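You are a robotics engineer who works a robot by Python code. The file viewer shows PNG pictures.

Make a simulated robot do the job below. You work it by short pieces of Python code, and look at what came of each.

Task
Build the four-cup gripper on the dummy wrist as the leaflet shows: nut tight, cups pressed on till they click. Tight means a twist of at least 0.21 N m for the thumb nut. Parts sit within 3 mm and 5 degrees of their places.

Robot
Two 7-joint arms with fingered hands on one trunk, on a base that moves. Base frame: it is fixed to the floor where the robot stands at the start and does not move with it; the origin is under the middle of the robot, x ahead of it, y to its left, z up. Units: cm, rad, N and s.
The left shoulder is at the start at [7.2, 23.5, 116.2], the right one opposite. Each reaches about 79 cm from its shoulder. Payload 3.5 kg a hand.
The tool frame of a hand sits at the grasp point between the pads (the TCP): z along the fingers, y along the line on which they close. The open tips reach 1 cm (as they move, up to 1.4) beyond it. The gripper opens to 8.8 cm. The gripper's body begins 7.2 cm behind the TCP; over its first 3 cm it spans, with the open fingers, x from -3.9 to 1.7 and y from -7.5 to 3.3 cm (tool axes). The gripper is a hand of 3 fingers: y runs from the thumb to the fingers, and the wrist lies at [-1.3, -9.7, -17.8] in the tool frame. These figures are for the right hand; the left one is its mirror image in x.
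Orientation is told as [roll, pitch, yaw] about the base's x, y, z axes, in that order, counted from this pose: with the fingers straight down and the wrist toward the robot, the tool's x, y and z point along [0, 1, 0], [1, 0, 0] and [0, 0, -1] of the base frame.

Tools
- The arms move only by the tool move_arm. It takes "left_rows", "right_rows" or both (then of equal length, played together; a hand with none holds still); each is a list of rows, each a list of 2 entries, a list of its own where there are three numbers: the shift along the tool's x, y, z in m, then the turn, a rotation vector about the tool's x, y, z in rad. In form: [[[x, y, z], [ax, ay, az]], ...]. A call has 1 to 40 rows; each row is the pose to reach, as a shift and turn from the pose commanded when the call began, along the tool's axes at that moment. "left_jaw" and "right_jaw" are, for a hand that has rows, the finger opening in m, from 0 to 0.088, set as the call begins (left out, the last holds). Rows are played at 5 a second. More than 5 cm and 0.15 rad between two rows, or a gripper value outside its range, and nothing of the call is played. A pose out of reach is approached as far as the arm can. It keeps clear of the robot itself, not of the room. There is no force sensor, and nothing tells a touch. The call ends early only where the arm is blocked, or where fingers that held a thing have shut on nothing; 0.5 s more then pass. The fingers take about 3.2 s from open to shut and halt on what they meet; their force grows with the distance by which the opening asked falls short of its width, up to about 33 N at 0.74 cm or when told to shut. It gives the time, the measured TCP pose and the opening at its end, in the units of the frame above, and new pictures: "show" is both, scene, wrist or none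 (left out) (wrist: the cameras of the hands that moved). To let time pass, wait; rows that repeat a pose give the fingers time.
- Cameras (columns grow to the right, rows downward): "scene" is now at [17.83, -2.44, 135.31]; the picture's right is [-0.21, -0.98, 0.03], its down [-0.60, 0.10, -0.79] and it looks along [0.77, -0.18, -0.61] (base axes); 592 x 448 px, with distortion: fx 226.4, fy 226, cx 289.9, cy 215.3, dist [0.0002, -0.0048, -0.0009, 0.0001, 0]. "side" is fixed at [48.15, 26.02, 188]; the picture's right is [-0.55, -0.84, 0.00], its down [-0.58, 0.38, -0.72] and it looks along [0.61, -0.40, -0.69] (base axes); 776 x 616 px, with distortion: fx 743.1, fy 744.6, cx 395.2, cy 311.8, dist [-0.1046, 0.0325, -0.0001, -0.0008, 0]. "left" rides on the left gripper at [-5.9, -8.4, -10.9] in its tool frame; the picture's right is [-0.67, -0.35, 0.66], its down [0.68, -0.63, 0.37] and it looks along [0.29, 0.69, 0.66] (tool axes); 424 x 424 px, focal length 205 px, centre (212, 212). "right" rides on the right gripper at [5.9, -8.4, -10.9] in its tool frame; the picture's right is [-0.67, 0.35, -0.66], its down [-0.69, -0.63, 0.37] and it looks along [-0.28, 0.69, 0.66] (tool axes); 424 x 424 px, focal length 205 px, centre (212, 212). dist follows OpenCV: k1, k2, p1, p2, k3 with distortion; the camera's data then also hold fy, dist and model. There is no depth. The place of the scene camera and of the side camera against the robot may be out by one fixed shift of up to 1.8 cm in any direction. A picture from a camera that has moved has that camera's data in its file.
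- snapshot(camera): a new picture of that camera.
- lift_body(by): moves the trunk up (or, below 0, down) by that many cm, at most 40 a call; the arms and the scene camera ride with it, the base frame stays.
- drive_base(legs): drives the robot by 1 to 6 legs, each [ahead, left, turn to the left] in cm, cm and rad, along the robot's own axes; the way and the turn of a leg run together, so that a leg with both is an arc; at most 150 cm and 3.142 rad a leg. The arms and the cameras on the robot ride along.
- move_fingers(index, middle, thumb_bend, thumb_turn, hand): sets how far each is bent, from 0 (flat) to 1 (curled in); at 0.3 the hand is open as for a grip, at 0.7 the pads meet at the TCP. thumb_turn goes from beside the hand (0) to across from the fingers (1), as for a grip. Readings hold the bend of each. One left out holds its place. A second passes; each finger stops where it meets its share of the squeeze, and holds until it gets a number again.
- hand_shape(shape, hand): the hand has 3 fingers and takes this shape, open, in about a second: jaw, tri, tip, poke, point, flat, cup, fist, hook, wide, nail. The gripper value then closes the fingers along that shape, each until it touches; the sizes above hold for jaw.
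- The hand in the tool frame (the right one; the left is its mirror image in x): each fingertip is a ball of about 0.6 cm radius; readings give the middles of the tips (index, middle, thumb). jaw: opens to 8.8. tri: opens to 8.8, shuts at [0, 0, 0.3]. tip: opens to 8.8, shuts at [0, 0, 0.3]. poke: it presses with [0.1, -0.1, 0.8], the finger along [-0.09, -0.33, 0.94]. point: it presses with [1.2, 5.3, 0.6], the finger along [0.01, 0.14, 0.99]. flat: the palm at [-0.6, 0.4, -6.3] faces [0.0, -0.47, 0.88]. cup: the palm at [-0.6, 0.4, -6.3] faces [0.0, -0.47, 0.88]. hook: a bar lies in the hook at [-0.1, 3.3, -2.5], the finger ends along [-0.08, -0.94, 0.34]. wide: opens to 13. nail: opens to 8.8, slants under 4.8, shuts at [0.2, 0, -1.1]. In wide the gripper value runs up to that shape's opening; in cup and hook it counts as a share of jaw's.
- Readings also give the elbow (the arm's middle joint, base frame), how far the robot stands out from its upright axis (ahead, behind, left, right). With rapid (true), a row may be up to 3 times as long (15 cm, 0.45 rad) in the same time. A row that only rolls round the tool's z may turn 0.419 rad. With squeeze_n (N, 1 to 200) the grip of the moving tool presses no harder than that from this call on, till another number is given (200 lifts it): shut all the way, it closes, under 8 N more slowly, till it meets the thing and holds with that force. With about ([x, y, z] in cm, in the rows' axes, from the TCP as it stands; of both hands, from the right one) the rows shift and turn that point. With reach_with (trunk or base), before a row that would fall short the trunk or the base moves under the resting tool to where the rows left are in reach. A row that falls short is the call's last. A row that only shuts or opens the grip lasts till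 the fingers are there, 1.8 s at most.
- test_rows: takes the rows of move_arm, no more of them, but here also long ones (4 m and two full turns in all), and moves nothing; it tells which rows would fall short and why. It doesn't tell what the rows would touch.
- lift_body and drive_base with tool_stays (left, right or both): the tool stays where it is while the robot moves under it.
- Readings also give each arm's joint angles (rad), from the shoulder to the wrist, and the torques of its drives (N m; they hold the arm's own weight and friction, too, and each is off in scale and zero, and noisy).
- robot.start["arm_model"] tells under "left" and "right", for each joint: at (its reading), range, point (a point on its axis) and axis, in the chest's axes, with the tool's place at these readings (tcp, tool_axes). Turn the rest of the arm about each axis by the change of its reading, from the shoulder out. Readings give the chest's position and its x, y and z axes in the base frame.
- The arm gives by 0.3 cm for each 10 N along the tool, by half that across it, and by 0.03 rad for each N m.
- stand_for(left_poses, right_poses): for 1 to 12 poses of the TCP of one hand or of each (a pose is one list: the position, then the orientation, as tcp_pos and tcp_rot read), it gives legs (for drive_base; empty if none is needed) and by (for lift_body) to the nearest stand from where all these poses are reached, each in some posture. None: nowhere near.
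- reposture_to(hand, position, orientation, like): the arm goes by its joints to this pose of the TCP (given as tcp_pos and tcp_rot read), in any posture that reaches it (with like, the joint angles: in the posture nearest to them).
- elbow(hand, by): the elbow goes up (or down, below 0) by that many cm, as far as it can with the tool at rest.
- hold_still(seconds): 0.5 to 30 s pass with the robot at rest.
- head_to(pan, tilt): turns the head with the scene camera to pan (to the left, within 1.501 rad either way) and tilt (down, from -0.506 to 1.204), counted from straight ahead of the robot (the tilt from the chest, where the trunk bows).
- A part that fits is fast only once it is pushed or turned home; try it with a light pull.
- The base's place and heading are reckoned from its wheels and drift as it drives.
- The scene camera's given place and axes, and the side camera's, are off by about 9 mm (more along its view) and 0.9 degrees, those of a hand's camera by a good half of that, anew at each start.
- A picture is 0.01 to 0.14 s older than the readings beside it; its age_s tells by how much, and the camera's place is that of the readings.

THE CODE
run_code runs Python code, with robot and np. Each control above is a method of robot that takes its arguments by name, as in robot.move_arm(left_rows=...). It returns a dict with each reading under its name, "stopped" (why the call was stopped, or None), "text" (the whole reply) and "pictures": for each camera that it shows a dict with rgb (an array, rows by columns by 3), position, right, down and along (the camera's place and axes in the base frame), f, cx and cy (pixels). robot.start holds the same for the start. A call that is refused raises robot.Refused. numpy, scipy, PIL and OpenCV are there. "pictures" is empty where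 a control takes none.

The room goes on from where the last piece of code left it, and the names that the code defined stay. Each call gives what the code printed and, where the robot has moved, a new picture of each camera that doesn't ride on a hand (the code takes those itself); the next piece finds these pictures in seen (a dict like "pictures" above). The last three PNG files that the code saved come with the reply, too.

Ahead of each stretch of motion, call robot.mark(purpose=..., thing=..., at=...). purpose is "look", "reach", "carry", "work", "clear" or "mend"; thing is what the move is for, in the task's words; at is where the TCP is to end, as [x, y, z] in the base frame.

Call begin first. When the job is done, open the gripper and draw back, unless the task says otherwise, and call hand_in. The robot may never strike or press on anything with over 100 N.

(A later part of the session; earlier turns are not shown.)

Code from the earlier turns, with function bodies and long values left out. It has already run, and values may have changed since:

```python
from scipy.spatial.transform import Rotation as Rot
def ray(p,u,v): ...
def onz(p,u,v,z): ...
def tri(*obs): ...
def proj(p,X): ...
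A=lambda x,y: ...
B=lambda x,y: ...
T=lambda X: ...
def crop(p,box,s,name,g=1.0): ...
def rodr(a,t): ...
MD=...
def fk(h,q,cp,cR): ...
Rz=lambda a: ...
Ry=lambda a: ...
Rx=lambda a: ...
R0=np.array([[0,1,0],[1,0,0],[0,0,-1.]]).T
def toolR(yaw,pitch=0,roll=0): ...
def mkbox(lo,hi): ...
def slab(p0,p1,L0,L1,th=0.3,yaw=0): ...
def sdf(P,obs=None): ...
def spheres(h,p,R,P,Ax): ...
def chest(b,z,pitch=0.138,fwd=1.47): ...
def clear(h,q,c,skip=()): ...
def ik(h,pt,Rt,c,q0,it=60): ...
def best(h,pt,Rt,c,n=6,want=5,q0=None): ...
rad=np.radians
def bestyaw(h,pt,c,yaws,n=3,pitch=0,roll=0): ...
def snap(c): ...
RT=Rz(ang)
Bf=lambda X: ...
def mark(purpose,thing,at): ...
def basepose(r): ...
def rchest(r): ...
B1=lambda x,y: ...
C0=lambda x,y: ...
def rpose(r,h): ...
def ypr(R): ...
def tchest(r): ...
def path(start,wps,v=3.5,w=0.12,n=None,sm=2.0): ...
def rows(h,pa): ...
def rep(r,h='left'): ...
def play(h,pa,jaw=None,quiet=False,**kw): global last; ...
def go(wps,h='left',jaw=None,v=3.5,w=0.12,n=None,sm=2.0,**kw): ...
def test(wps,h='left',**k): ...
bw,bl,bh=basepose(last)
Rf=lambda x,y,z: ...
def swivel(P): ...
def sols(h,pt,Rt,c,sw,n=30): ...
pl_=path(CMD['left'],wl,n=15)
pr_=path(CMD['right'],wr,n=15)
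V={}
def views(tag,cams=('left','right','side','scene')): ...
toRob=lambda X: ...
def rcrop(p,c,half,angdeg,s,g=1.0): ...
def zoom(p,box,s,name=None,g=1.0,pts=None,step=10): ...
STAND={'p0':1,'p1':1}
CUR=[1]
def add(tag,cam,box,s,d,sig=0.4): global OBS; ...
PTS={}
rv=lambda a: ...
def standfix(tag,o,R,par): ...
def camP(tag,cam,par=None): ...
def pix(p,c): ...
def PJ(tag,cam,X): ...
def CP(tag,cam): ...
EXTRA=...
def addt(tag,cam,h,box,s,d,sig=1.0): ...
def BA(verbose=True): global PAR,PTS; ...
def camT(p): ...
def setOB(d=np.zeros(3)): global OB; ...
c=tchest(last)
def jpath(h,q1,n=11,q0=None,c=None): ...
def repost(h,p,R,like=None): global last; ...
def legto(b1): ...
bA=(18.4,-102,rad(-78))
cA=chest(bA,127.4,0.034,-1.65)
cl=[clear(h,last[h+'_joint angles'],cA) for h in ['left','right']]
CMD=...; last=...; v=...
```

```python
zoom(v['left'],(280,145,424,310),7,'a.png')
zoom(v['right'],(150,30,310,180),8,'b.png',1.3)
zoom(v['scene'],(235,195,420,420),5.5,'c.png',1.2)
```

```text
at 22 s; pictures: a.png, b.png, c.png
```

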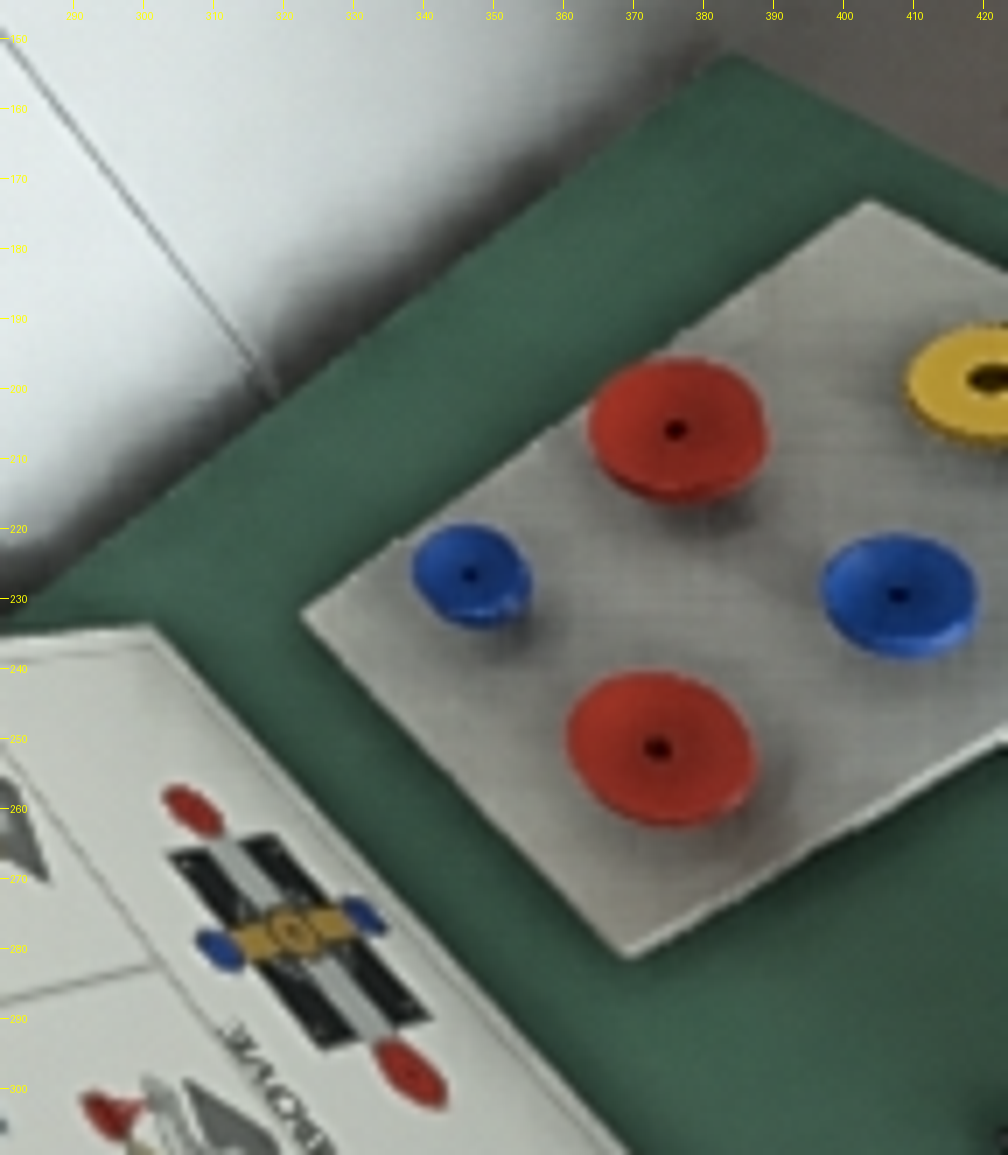

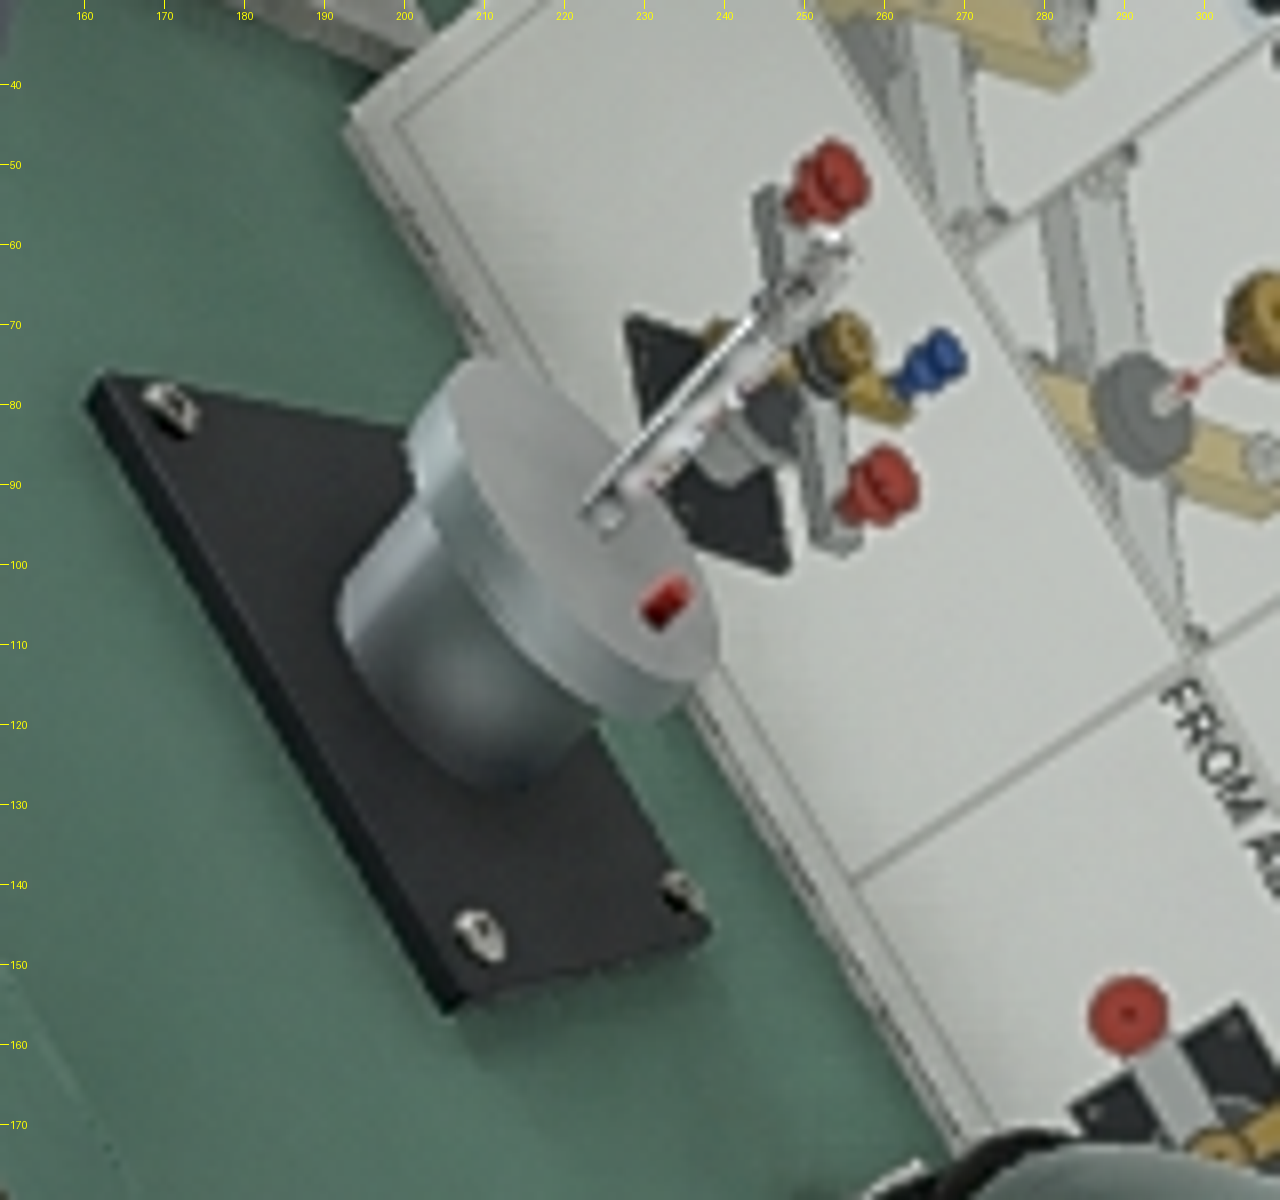

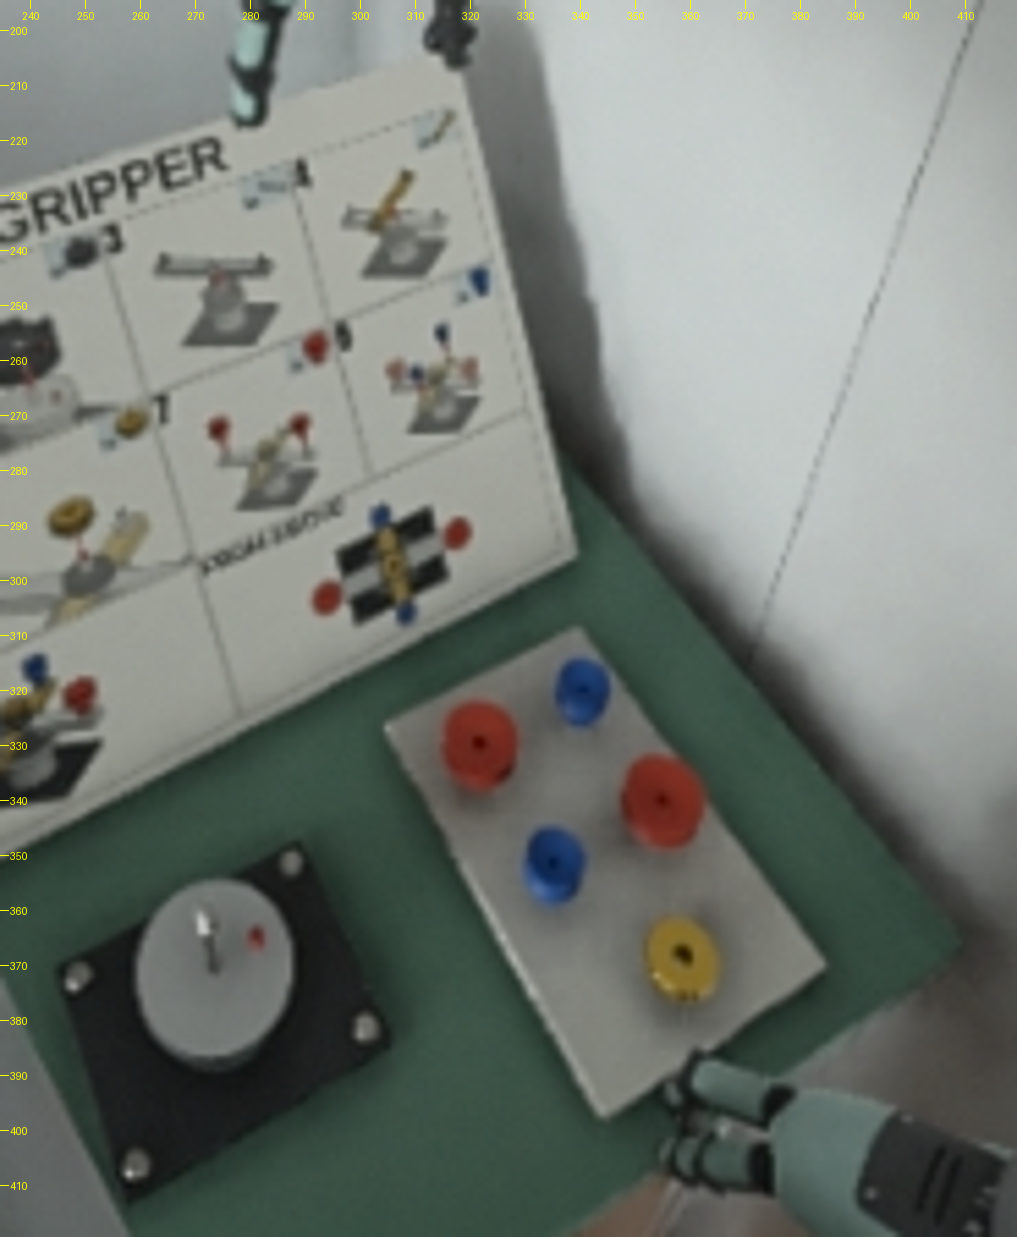

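```python
add('p2','left',(280,145),7,dict(corner=(732,52),nut=(991,379),tNR=(870,198),tFL=(624,956),tFR=(300,613),redA=(676,430),redB=(658,748),blueA=(899,595),blueB=(470,574),lBR=(152,625),picR=(193,810),picL=(411,1074),pic=(293,932)))
add('p2','right',(150,30),8,dict(sNL=(172,410),sNR=(480,936),sFR=(682,891),flange=(601,522),pin=(680,587),lBL=(348,115),picL=(1129,1014),pic=(1221,1155)))
add('p2','right',(150,30),8,dict(tip=(836,240)),0.8)
add('p2','right',(0,0),2.5,dict(corner=(690,903)),1.0)
add('p2','scene',(235,195),5.5,dict(corner=(963,943),nut=(683,955),sFL=(77,977),sNL=(135,1165),sNR=(366,1027),sFR=(290,862),tNR=(827,966),tNL=(606,1119),tFL=(386,725),tFR=(579,626),redA=(661,799),redB=(479,742),blueA=(553,862),blueB=(583,690),lBR=(578,555),picR=(457,533),picL=(327,598),pic=(393,565),pin=(256,934),flange=(215,966)))
add('p2','scene',(0,0),1,dict(lTL=(160.5,253)),1)
addt('p2','right','right',(0,0),2.5,{0:(545,517),1:(569,543)},1.2)
CUR[0]=2;BA()
sdc=CP('p0','side')
hub0=onz(sdc,150+447/7-.5,280+323/7-.5,87.5);print(hub0)
Rh=toolR(rad(-85))
test([((87,-124,118),Rh),((89,-123.5,105),None),((89,-123.5,86.6),None)])
```

```text
rms 0.27097487311637175 big [(('p2', 'right', 'tip'), array([1.52, 0.57])), (('p1', 'left', 'tool'), array([-1.17,  0.44]))]
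('m', 'side') [-0.49 -0.77  0.85] [-0.19  0.58  0.42]
('m', 'scene') [-0.19  0.75  0.83] [-0.13  0.56 -0.01]
('m', 'left') [ 0.39 -0.13 -0.84] [-0.29 -0.01  0.18]
('m', 'right') [ 0.55 -0.16  0.02] [-0.04  0.02  0.29]
('st', 1) [ 0.05 -0.29 -0.  ] [-0.13]
blueA [  47.45 -128.63   88.18] [0.15 0.13 0.16]
blueB [  53.35 -134.72   88.1 ] [0.15 0.16 0.2 ]
corner [  37.44 -143.79   84.78] [0.16 0.17 0.19]
flange [  50.06 -113.63   89.86] [0.15 0.12 0.13]
lBL [ 59.92 -98.66  85.66] [0.2  0.17 0.17]
lBR [  60.87 -140.28   85.66] [0.17 0.17 0.17]
lTL [ 74.94 -98.26 111.49] [0.2  0.22 0.17]
lTR [  75.8  -140.12  111.49] [0.21 0.27 0.17]
nut [  42.24 -131.58   87.32] [0.15 0.14 0.19]
pic [  62.89 -129.4    89.6 ] [0.15 0.13 0.15]
picL [  62.81 -125.43   89.51] [0.15 0.13 0.15]
picR [  63.01 -133.44   89.53] [0.16 0.15 0.18]
pin [  50.02 -115.51   90.54] [0.16 0.12 0.13]
redA [  47.39 -134.59   88.21] [0.15 0.15 0.19]
redB [  53.43 -128.67   88.24] [0.15 0.13 0.16]
sFL [  53.7  -108.55   86.05] [0.17 0.13 0.14]
sFR [  53.62 -118.71   86.04] [0.16 0.12 0.14]
sNL [  46.52 -108.48   86.04] [0.17 0.13 0.13]
sNR [  46.42 -118.64   86.03] [0.15 0.12 0.13]
tFL [  57.39 -125.82   85.74] [0.16 0.13 0.16]
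tFR [  57.3  -137.67   85.74] [0.16 0.16 0.16]
tNL [  39.55 -125.73   85.74] [0.15 0.13 0.16]
tNR [  39.43 -137.41   85.74] [0.15 0.14 0.16]
tip [  50.06 -113.63   95.27] [0.15 0.12 0.14]
[  89.12 -123.58   87.5 ]
left hand would fall short: row 13, 14, 15, 16, 17, 18 (row 13: joint 3, 5 at its end (1 is at the shoulder); short by 3.4 cm and 0.0 rad; another posture of the arm reaches the last pose; with reach_with the robot looks for a place from which the rows are in reach)
left fingertips at the last pose, as now bent (base frame): [[155.4, -4.2, 86.4], [156.2, -3.1, 86.5], [148.3, 0.7, 86.6]]
at 22 s; pictures: scene, side
```

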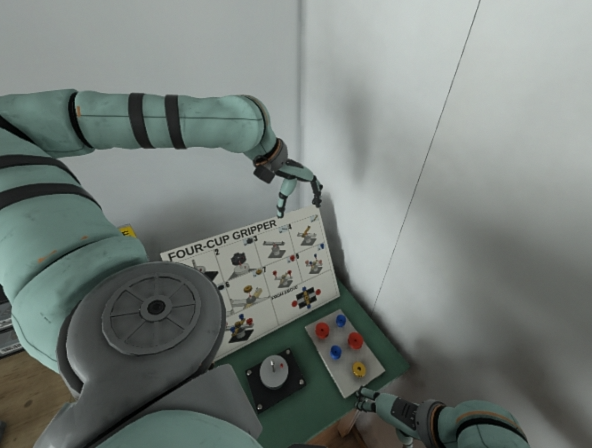

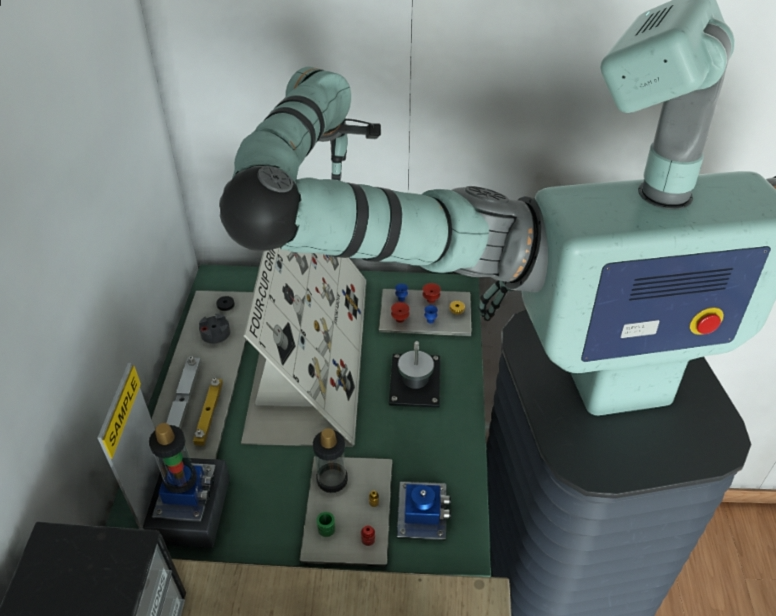

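```python
def simpath(h,q0,pa,c,wts=None,sub=2):
    q=np.array(q0,float);Q=[];m=MD[h];Wi=np.eye(7) if wts is None else np.diag(wts)
    pp,RR=fk(h,q,*c)[:2]
    for p1,R1 in pa:
        for it in range(8):
            p,R,P,Ax=fk(h,q,*c)
            e=np.r_[(p1-p)/20,Rot.from_matrix(R1@R.T).as_rotvec()]
            J=np.vstack([np.cross(Ax,p-P).T/20,Ax.T])
            dq=Wi@J.T@np.linalg.solve(J@Wi@J.T+1e-4*np.eye(6),e)
            q=q+dq*(0.35 if it<4 else 1)*min(1,0.5/max(1e-9,np.abs(dq).max()))
        Q.append(q.copy())
    return np.array(Q)
c1=tchest(V['p1']['r'])
print(simpath('left',[1.503,1.145,-1.243,2.21,1.602,-1.7,1.969],pl_,c1)[-1],V['p1']['r']['left_joint angles'])
print(simpath('right',[1.698,1.152,-1.424,2.19,-2.45,1.578,-2.11],pr_,c1)[-1],V['p1']['r']['right_joint angles'])
c=tchest(last)
for z in [116,105,95,86.6]:
  for sw in [-20,-40,-60,-80]:
    for q in sols('left',np.array([88.5,-123.5,z]),Rh,c,sw,14):
        if q[5]>0: print(z,sw,q,fk('left',q,*c)[2][3],clear('left',q,c,('table',)))
```

```text
[ 1.34  2.24 -1.2   2.32  2.08 -1.    0.57] [1.3, 2.246, -1.166, 2.318, 2.101, -0.99, 0.553]
[ 1.38  0.52 -1.78  1.97 -2.45  0.61 -2.77] [1.424, 0.515, -1.822, 1.977, -2.484, 0.588, -2.679]
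116 -20 [-0.31  2.36 -0.64  1.37  0.12  0.9   1.5 ] [  66.34 -100.76  145.91] (4.4, 'back', 18)
116 -40 [ 0.1   2.19 -0.75  1.4  -0.38  0.87  1.83] [ 68.12 -96.33 143.27] (4.4, 'back', 18)
116 -60 [ 0.96  2.09 -1.34  1.43 -0.88  0.96  2.08] [ 69.57 -93.27 139.46] (4.4, 'back', 18)
116 -80 [ 2.09  2.13 -2.2   1.41 -1.33  1.13  2.19] [ 70.38 -91.81 134.89] (4.4, 'back', 18)
116 -80 [-0.89  1.71  0.82  1.34 -1.34  1.16  2.23] [ 71.02 -91.29 133.7 ] (4.4, 'back', 18)
105 -20 [-0.79  2.2  -0.24  1.35  0.3   0.69  1.35] [  69.61 -101.59  140.24] (4.4, 'back', 18)
105 -40 [-0.42  2.   -0.32  1.38 -0.3   0.64  1.76] [ 70.9  -96.91 137.53] (4.4, 'back', 18)
105 -60 [-0.67  1.78  0.2   1.36 -0.9   0.75  2.1 ] [ 71.58 -93.34 133.18] (4.4, 'back', 18)
95 -40 [ 0.65  1.75 -1.5   1.31 -0.18  0.52  1.57] [ 72.76 -98.86 131.31] (4.4, 'back', 18)
95 -60 [-0.09  1.62 -0.47  1.28 -0.86  0.62  2.  ] [ 72.53 -94.93 127.04] (4.4, 'back', 18)
95 -80 [-0.22  1.42 -0.06  1.27 -1.37  0.82  2.16] [ 71.69 -92.81 122.29] (4.4, 'back', 18)
86.6 -20 [ 0.91  1.49 -2.08  1.08  0.54  0.6   0.98] [  72.79 -104.9   126.46] (4.4, 'back', 18)
86.6 -40 [ 0.47  1.52 -1.37  1.09 -0.07  0.51  1.4 ] [  72.89 -100.66  124.33] (3.8, 'leaf', 12)
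86.6 -60 [ 0.12  1.43 -0.74  1.08 -0.74  0.57  1.79] [ 72.24 -97.4  121.12] (2.1, 'leaf', 21)
86.6 -80 [-0.03  1.27 -0.31  1.07 -1.27  0.73  1.98] [ 70.96 -95.48 117.4 ] (-1.0, 'leaf', 20)
at 22 s; pictures: none, as the robot has not moved
```

```python
def simrep(h,q0,start,wps,every=2,c=None,**k):
    c=c or tchest(last);pa=path(start,wps,**k);Q=simpath(h,q0,pa,c);m=MD[h]['rng']
    cl=[clear(h,q,c,('table',)) for q in Q]
    for i,q in enumerate(Q):
        if every and (i%every==0 or i==len(Q)-1): print(i,pa[i][0],round(ypr(pa[i][1])[0]),q,fk(h,q,*c)[2][3],cl[i])
    mg=np.minimum(Q-m[:,0],m[:,1]-Q).min(0)
    print('min clear',min(cl),'limit margins',mg,'max step',np.abs(np.diff(np.vstack([q0,Q]),axis=0)).max(0),'end',Q[-1])
    return Q[-1],pa[-1]
pA=np.array([88.5,-123.5,117]);qA=[q for q in sols('left',pA,Rh,c,-62,30) if q[5]>0 and q[0]>0][0];print(qA)
jpath('left',qA)
qh,st=simrep('left',qA,(pA,Rh),[((89.1,-123.6,86.6),Rh)])
Rp=toolR(rad(-202))
qp,st=simrep('left',qh,st,[((89,-123.5,100),Rh),((87,-123,117),toolR(rad(-100))),((66,-118,117),toolR(rad(-160))),((50.06,-113.6,106),Rp),((50.06,-113.6,91),Rp)])
```

```text
[ 1.01  2.09 -1.35  1.42 -0.92  0.99  2.09]
0.0 [  63.68 -127.03  121.17] [-88.03   0.18  -0.1 ] elb [ 67.25 -88.79 140.55] (12.6, 'wall', 6)
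0.1 [  69.03 -130.99  123.4 ] [-78.61 -11.91   1.54] elb [ 67.49 -89.25 140.56] (9.7, 'wall', 7)
0.2 [  73.67 -133.89  126.15] [-73.19 -23.73   1.52] elb [ 67.72 -89.72 140.55] (7.6, 'wall', 7)
0.3 [  77.19 -135.82  128.83] [-71.69 -33.92   1.2 ] elb [ 67.95 -90.17 140.5 ] (6.5, 'wall', 7)
0.4 [  79.49 -136.92  130.76] [-74.14 -41.26   1.81] elb [ 68.18 -90.62 140.43] (5.9, 'wall', 7)
0.5 [  80.81 -137.28  131.38] [-79.84 -44.63   3.69] elb [ 68.41 -91.06 140.33] (5.7, 'wall', 7)
0.6 [  81.64 -136.87  130.42] [-86.46 -43.3    5.56] elb [ 68.64 -91.48 140.2 ] (6.0, 'wall', 7)
0.7 [  82.51 -135.49  127.93] [-91.17 -37.37   5.71] elb [ 68.86 -91.9  140.05] (6.9, 'wall', 7)
0.8 [  83.88 -132.89  124.37] [-92.58 -27.56   3.93] elb [ 69.08 -92.3  139.87] (8.6, 'back', 18)
0.9 [  85.91 -128.89  120.46] [-90.56 -14.76   1.44] elb [ 69.3  -92.69 139.67] (6.4, 'back', 18)
1.0 [  88.5 -123.5  117. ] [-85.   0.  -0.] elb [ 69.52 -93.06 139.45] (4.4, 'back', 18)
0 [  88.53 -123.5   115.71] -85 [ 1.01  2.08 -1.38  1.43 -0.89  0.95  2.08] [ 69.66 -93.23 139.24] (4.4, 'back', 18)
2 [  88.64 -123.52  109.89] -85 [ 0.99  2.02 -1.51  1.44 -0.72  0.78  2.  ] [ 70.47 -94.43 137.99] (4.2, 'back', 18)
4 [  88.77 -123.54  103.42] -85 [ 0.94  1.92 -1.63  1.41 -0.48  0.63  1.83] [ 71.56 -96.48 135.89] (4.1, 'back', 18)
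6 [  88.9  -123.57   96.95] -85 [ 0.82  1.78 -1.66  1.32 -0.19  0.55  1.59] [ 72.56 -98.88 132.69] (4.0, 'back', 18)
8 [  89.02 -123.59   90.48] -85 [ 0.66  1.62 -1.59  1.17  0.02  0.53  1.38] [  73.06 -100.88  128.01] (3.9, 'back', 18)
10 [  89.1 -123.6   86.6] -85 [ 0.59  1.51 -1.55  1.05  0.07  0.55  1.29] [  72.89 -101.92  124.57] (3.8, 'back', 18)
min clear (3.8, 'back', 18) limit margins [1.74 0.48 0.91 1.01 1.97 1.91 0.92] max step [0.08 0.09 0.07 0.08 0.15 0.09 0.12] end [ 0.59  1.51 -1.55  1.05  0.07  0.55  1.29]
0 [  89.09 -123.59   87.97] -85 [ 0.61  1.55 -1.56  1.09  0.06  0.54  1.32] [  73.   -101.56  125.83] (3.8, 'back', 18)
2 [  89.04 -123.54   94.15] -85 [ 0.75  1.72 -1.64  1.26 -0.08  0.54  1.48] [ 72.87 -99.85 130.81] (3.8, 'back', 18)
4 [  88.84 -123.46  101.  ] -86 [ 0.92  1.87 -1.67  1.37 -0.36  0.61  1.71] [ 71.98 -97.44 134.83] (3.9, 'back', 18)
6 [  88.08 -123.27  107.82] -92 [ 1.    1.98 -1.58  1.41 -0.61  0.82  1.77] [ 70.92 -95.21 137.21] (3.6, 'back', 18)
8 [  87.21 -123.05  114.51] -98 [ 1.05  2.06 -1.45  1.39 -0.8   1.08  1.75] [ 70.05 -93.74 138.63] (3.5, 'back', 18)
10 [  83.92 -122.27  116.99] -109 [ 1.08  2.11 -1.4   1.47 -0.85  1.23  1.61] [ 69.29 -92.42 139.5 ] (5.1, 'back', 18)
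12 [  79.21 -121.14  117.  ] -122 [ 1.1   2.17 -1.4   1.61 -0.86  1.31  1.43] [ 68.49 -91.06 140.16] (7.0, 'leaf', 7)
14 [  74.49 -120.02  117.  ] -136 [ 1.11  2.21 -1.39  1.75 -0.89  1.4   1.28] [ 67.83 -90.05 140.63] (7.1, 'leaf', 7)
16 [  69.77 -118.9   117.  ] -149 [ 1.13  2.24 -1.36  1.89 -0.93  1.47  1.16] [ 67.35 -89.38 140.94] (8.1, 'leaf', 9)
18 [  64.95 -117.7   116.14] -163 [ 1.13  2.25 -1.34  2.05 -0.97  1.5   1.06] [ 67.21 -89.18 141.01] (8.9, 'leaf', 9)
20 [  59.85 -116.3   112.76] -176 [ 1.12  2.21 -1.37  2.23 -1.01  1.42  1.  ] [ 67.84 -90.07 140.62] (10.3, 'leaf', 9)
22 [  54.74 -114.89  109.23] 170 [ 1.09  2.11 -1.39  2.39 -1.1   1.32  1.01] [ 69.28 -92.43 139.52] (11.6, 'leaf', 0)
24 [  50.46 -113.71  105.15] 158 [ 1.03  1.94 -1.41  2.5  -1.27  1.22  1.1 ] [ 71.3  -96.64 136.9 ] (12.5, 'leaf', 0)
26 [  50.06 -113.6    98.55] 158 [ 0.91  1.78 -1.51  2.43 -1.4   1.03  1.17] [ 72.52 -99.87 133.28] (9.5, 'leaf', 0)
28 [  50.06 -113.6    92.37] 158 [ 0.82  1.62 -1.58  2.3  -1.48  0.91  1.19] [  72.99 -102.42  129.18] (6.5, 'leaf', 0)
29 [  50.06 -113.6    91.  ] 158 [ 0.8   1.59 -1.59  2.27 -1.5   0.89  1.19] [  73.   -102.92  128.21] (5.8, 'leaf', 0)
min clear (3.5, 'back', 18) limit margins [1.76 0.32 0.9  0.02 1.37 1.36 1.23] max step [0.09 0.1  0.07 0.09 0.15 0.13 0.12] end [ 0.8   1.59 -1.59  2.27 -1.5   0.89  1.19]
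at 22 s; pictures: none, as the robot has not moved
```

```python
mark('reach','hub',(89.1,-123.6,86.7))
repost('left',pA,Rh,like=qA)
v=views('p3');STAND['p3']=2;crop(v['left'],(0,0,424,424),2.5,'a.png',1.2)
```

```text
left t 25.6 stop None pos [  88.56 -123.43  116.95] ypr [-85.08  -0.11  -0.06] err [ 0.06  0.07 -0.05] open 7.44 bend [0.35, 0.36, 0.37, 0.98]
   q [ 0.93  2.1  -1.28  1.42 -0.87  0.98  2.07] elbow [ 69.31 -93.22 139.71] chestz 127.27 clear (4.5, 'back', 18) tq [3.17, 8.86, 5.32, -1.49, 0.2, -0.21, 0.12]
at 26 s; pictures: scene, side, a.png
```

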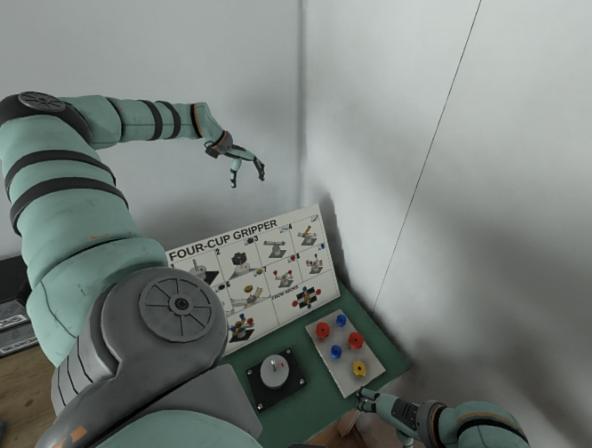

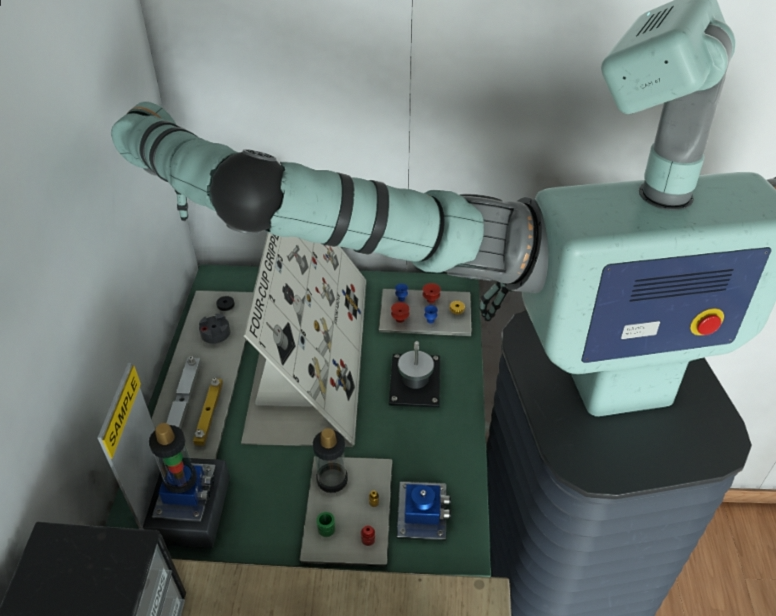

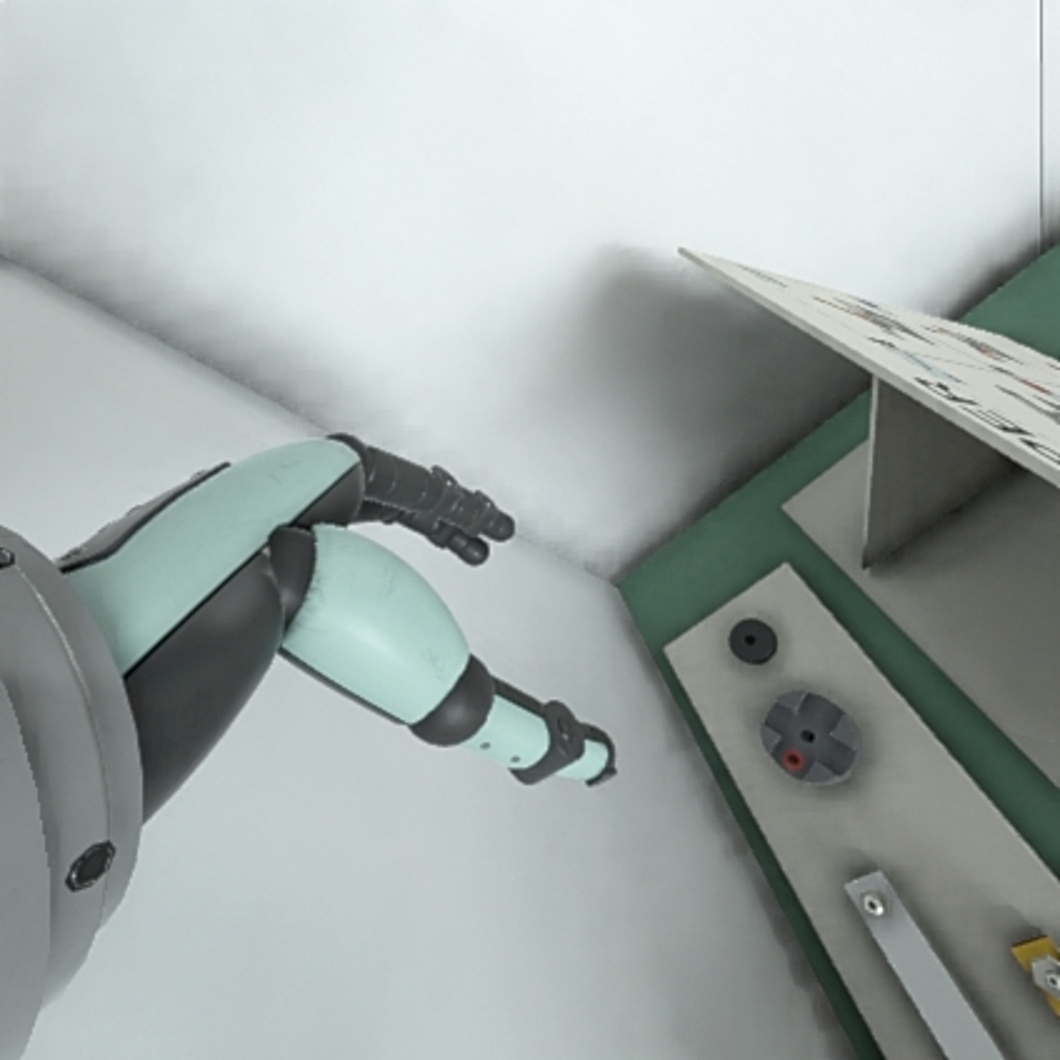

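```python
zoom(v['left'],(240,190,424,424),6,'a.png',1.2)
go([((89.0,-123.6,97),Rh)])
v=views('p4');STAND['p4']=2;crop(v['left'],(0,0,424,424),2.5,'b.png',1.2);zoom(v['left'],(200,150,400,330),6,'c.png',1.3)
```

```text
left t 28.2 stop None pos [  89.04 -123.59   97.06] ypr [-85.08  -0.11  -0.06] err [0.04 0.01 0.06] open 7.44 bend [0.35, 0.36, 0.37, 0.98]
   q [ 0.71  1.79 -1.52  1.32 -0.24  0.56  1.62] elbow [ 72.37 -98.29 132.7 ] chestz 127.27 clear (4.0, 'back', 18) tq [5.06, 12.27, 3.75, -1.64, 0.2, 0.02, 0.1]
at 28 s; pictures: scene, side, a.png, b.png, c.png
```

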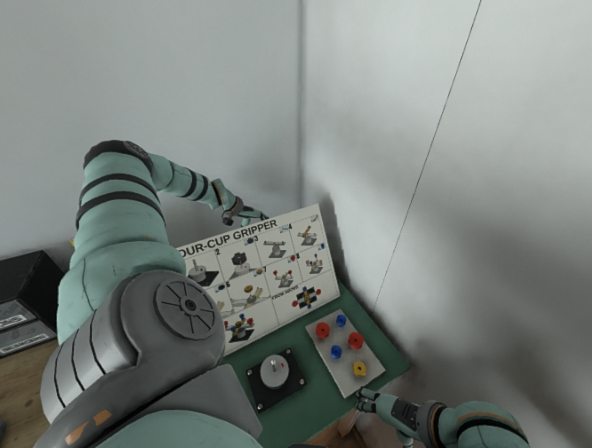

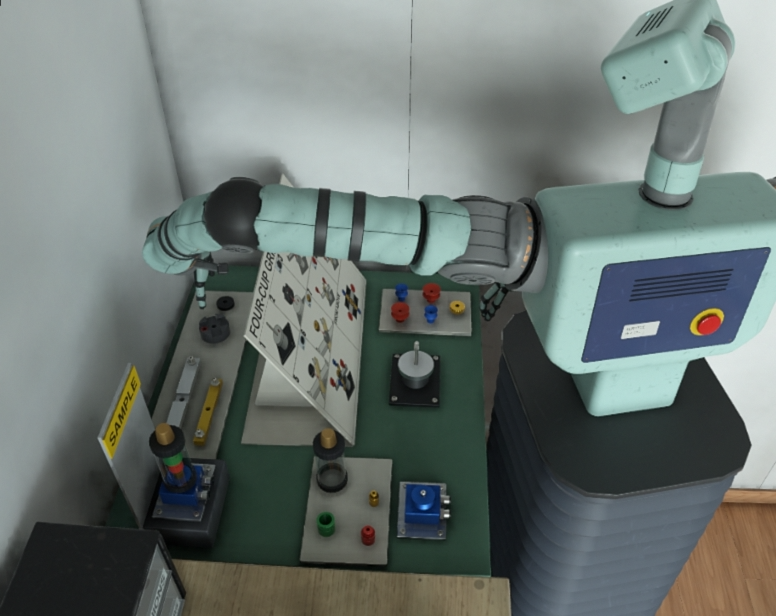

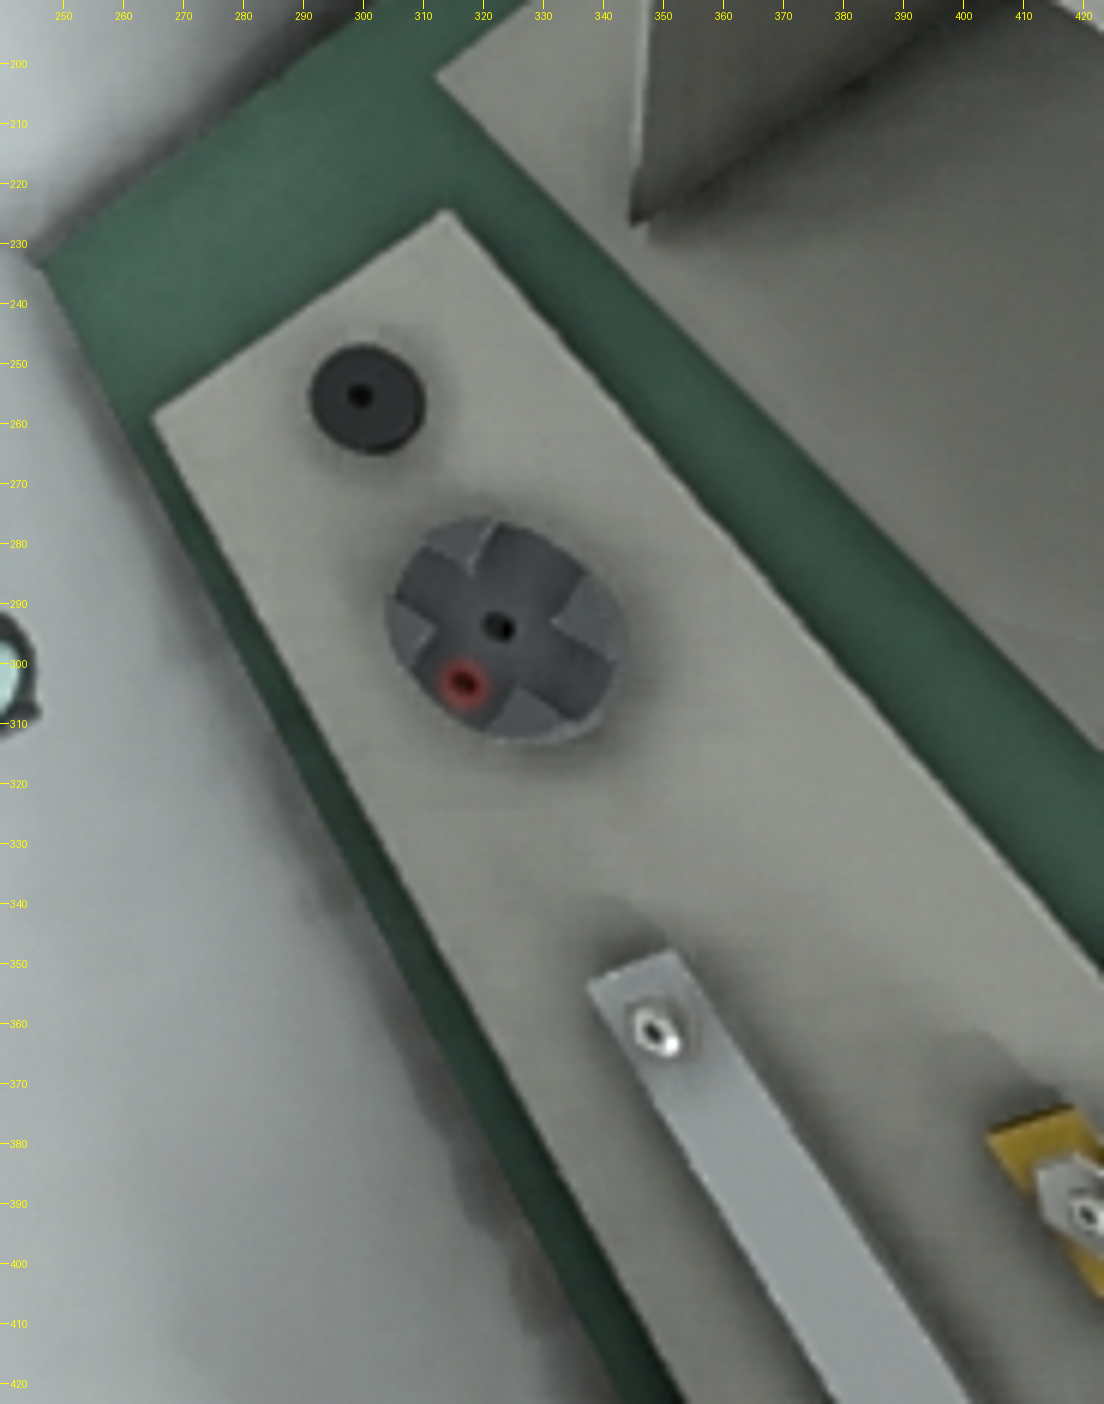

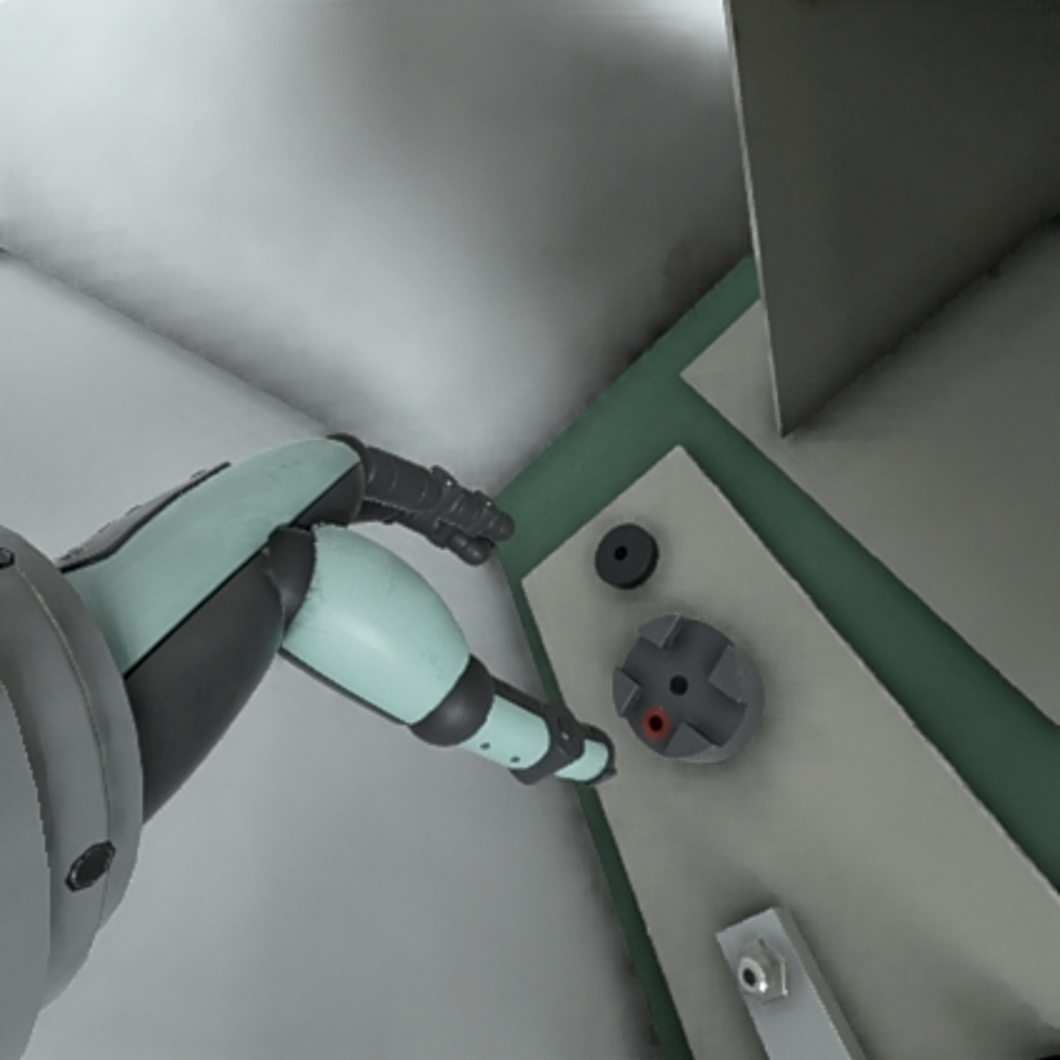

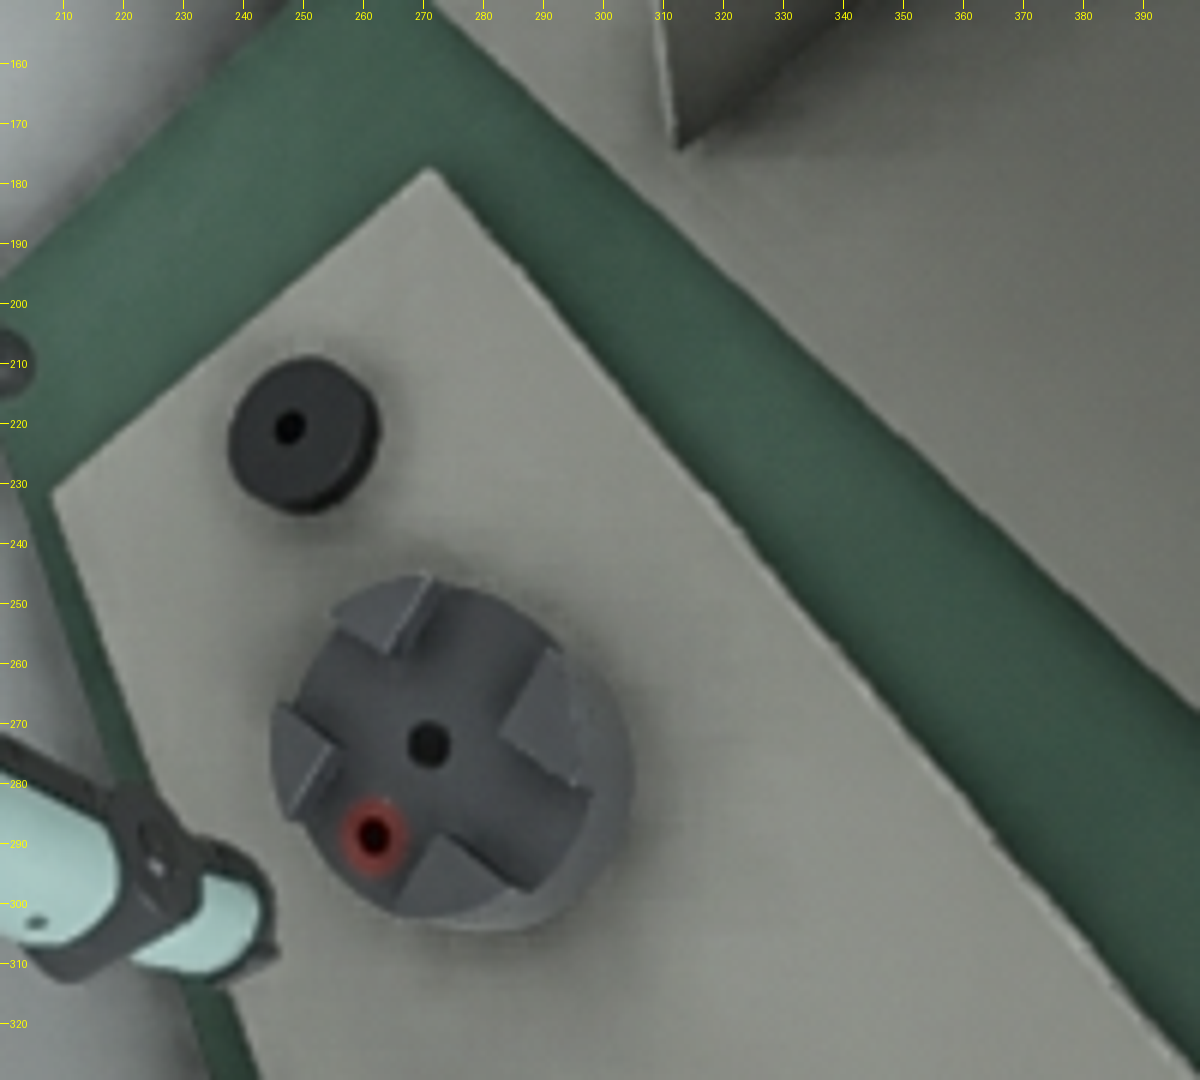

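```python
add('p3','left',(240,190),6,dict(hub=(499,627),hubR=(464,683),washer=(360,396),mFR=(150,415),mNR=(445,208),lbase=(435,76),legR=(633,222),silvR=(654,1032),goldR=(1087,1214),backC=(44,263)))
add('p3','left',(0,0),2.5,dict(lTR=(681,248)),1)
add('p4','left',(200,150),6,dict(hub=(429,745),hubR=(374,836),washer=(290,428),mFR=(49,494),mNR=(428,165),legR=(679,152)))
add('p4','left',(0,0),2.5,dict(lbase=(680,375),silvR=(749,977)),0.6)
add('p0','side',(150,280),7,dict(hub=(447,323),hubR=(381,342),washer=(525,151),mFR=(320,74),silvR=(287,543),goldR=(450,689)))
add('p0','side',(150,160),3.5,dict(backC=(170,370)),1)
EXTRA.append(lambda P:[(P['hub'][2]-P['hubR'][2])/0.02,(P['mFR'][2]-P['tFR'][2])/0.05,(P['mNR'][2]-P['tFR'][2])/0.05])
BA(['hub','hubR','washer','mFR','mNR','tFR','silvR','goldR','backC','lbase','legR','tip','pin','flange','lTL','lTR'])
d=PTS['hubR']-PTS['hub'];print(np.linalg.norm(d),np.degrees(np.arctan2(d[1],d[0])))
d=PTS['pin']-PTS['flange'];print(np.linalg.norm(d[:2]),np.degrees(np.arctan2(d[1],d[0])))
def circ(cn,r,n=40): a=np.linspace(0,2*np.pi,n,endpoint=False);return np.array(cn)+r*np.stack([np.cos(a),np.sin(a),0*a],1)
hb=PTS['hub'];zm=PTS['mFR'][2]
zoom(V['p4']['left'],(225,195,320,315),10,'a.png',1.5,PJ('p4','left',np.vstack([circ(hb,2.7),circ([hb[0],hb[1],zm],2.7),circ(PTS['washer'],1.6),circ([*PTS['washer'][:2],zm],1.6)])))
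```

```text
rms 0.27888951617581587 big [(('p0', 'side', 'backC'), array([1.79, 0.15])), (('p1', 'right', 'lTR'), array([-1.21,  0.3 ])), (('p2', 'right', 'tip'), array([1.5 , 0.56])), (('p1', 'left', 'tool'), array([-1.43,  0.32]))]
('m', 'side') [-0.75 -0.78  0.8 ] [-0.2   0.7   0.29]
('m', 'scene') [-0.23  0.71  0.8 ] [-0.22  0.58 -0.08]
('m', 'left') [ 0.38 -0.17 -0.92] [-0.33 -0.01  0.08]
('m', 'right') [ 0.57 -0.17 -0.04] [-0.08 -0.07  0.25]
('st', 1) [ 0.07 -0.31 -0.  ] [-0.17]
backC [  97.12 -144.32   84.63] [0.34 0.6  0.78]
flange [  50.   -113.6    89.85] [0.13 0.11 0.12]
goldR [  85.71 -109.44   88.5 ] [0.13 0.13 0.17]
hub [  88.94 -123.24   87.67] [0.13 0.14 0.19]
hubR [  90.64 -122.44   87.67] [0.13 0.14 0.19]
lTL [ 74.97 -98.25 111.37] [0.17 0.2  0.16]
lTR [  75.92 -140.14  111.37] [0.13 0.21 0.15]
lbase [  80.2  -139.95   85.23] [0.14 0.32 0.39]
legR [  78.85 -131.84   84.81] [0.13 0.24 0.36]
mFR [  95.75 -135.28   85.72] [0.15 0.17 0.15]
mNR [  82.83 -135.35   85.72] [0.13 0.16 0.15]
pin [  49.96 -115.48   90.53] [0.13 0.11 0.12]
silvR [  91.12 -114.2    88.51] [0.13 0.13 0.17]
tFR [  57.24 -137.64   85.72] [0.13 0.14 0.14]
tip [  50.   -113.6    95.26] [0.13 0.11 0.13]
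washer [  88.63 -131.23   86.67] [0.14 0.2  0.26]
1.8777030719885857 25.340290253161132
1.8760925080868662 -91.25058712448492
at 28 s; pictures: a.png
```

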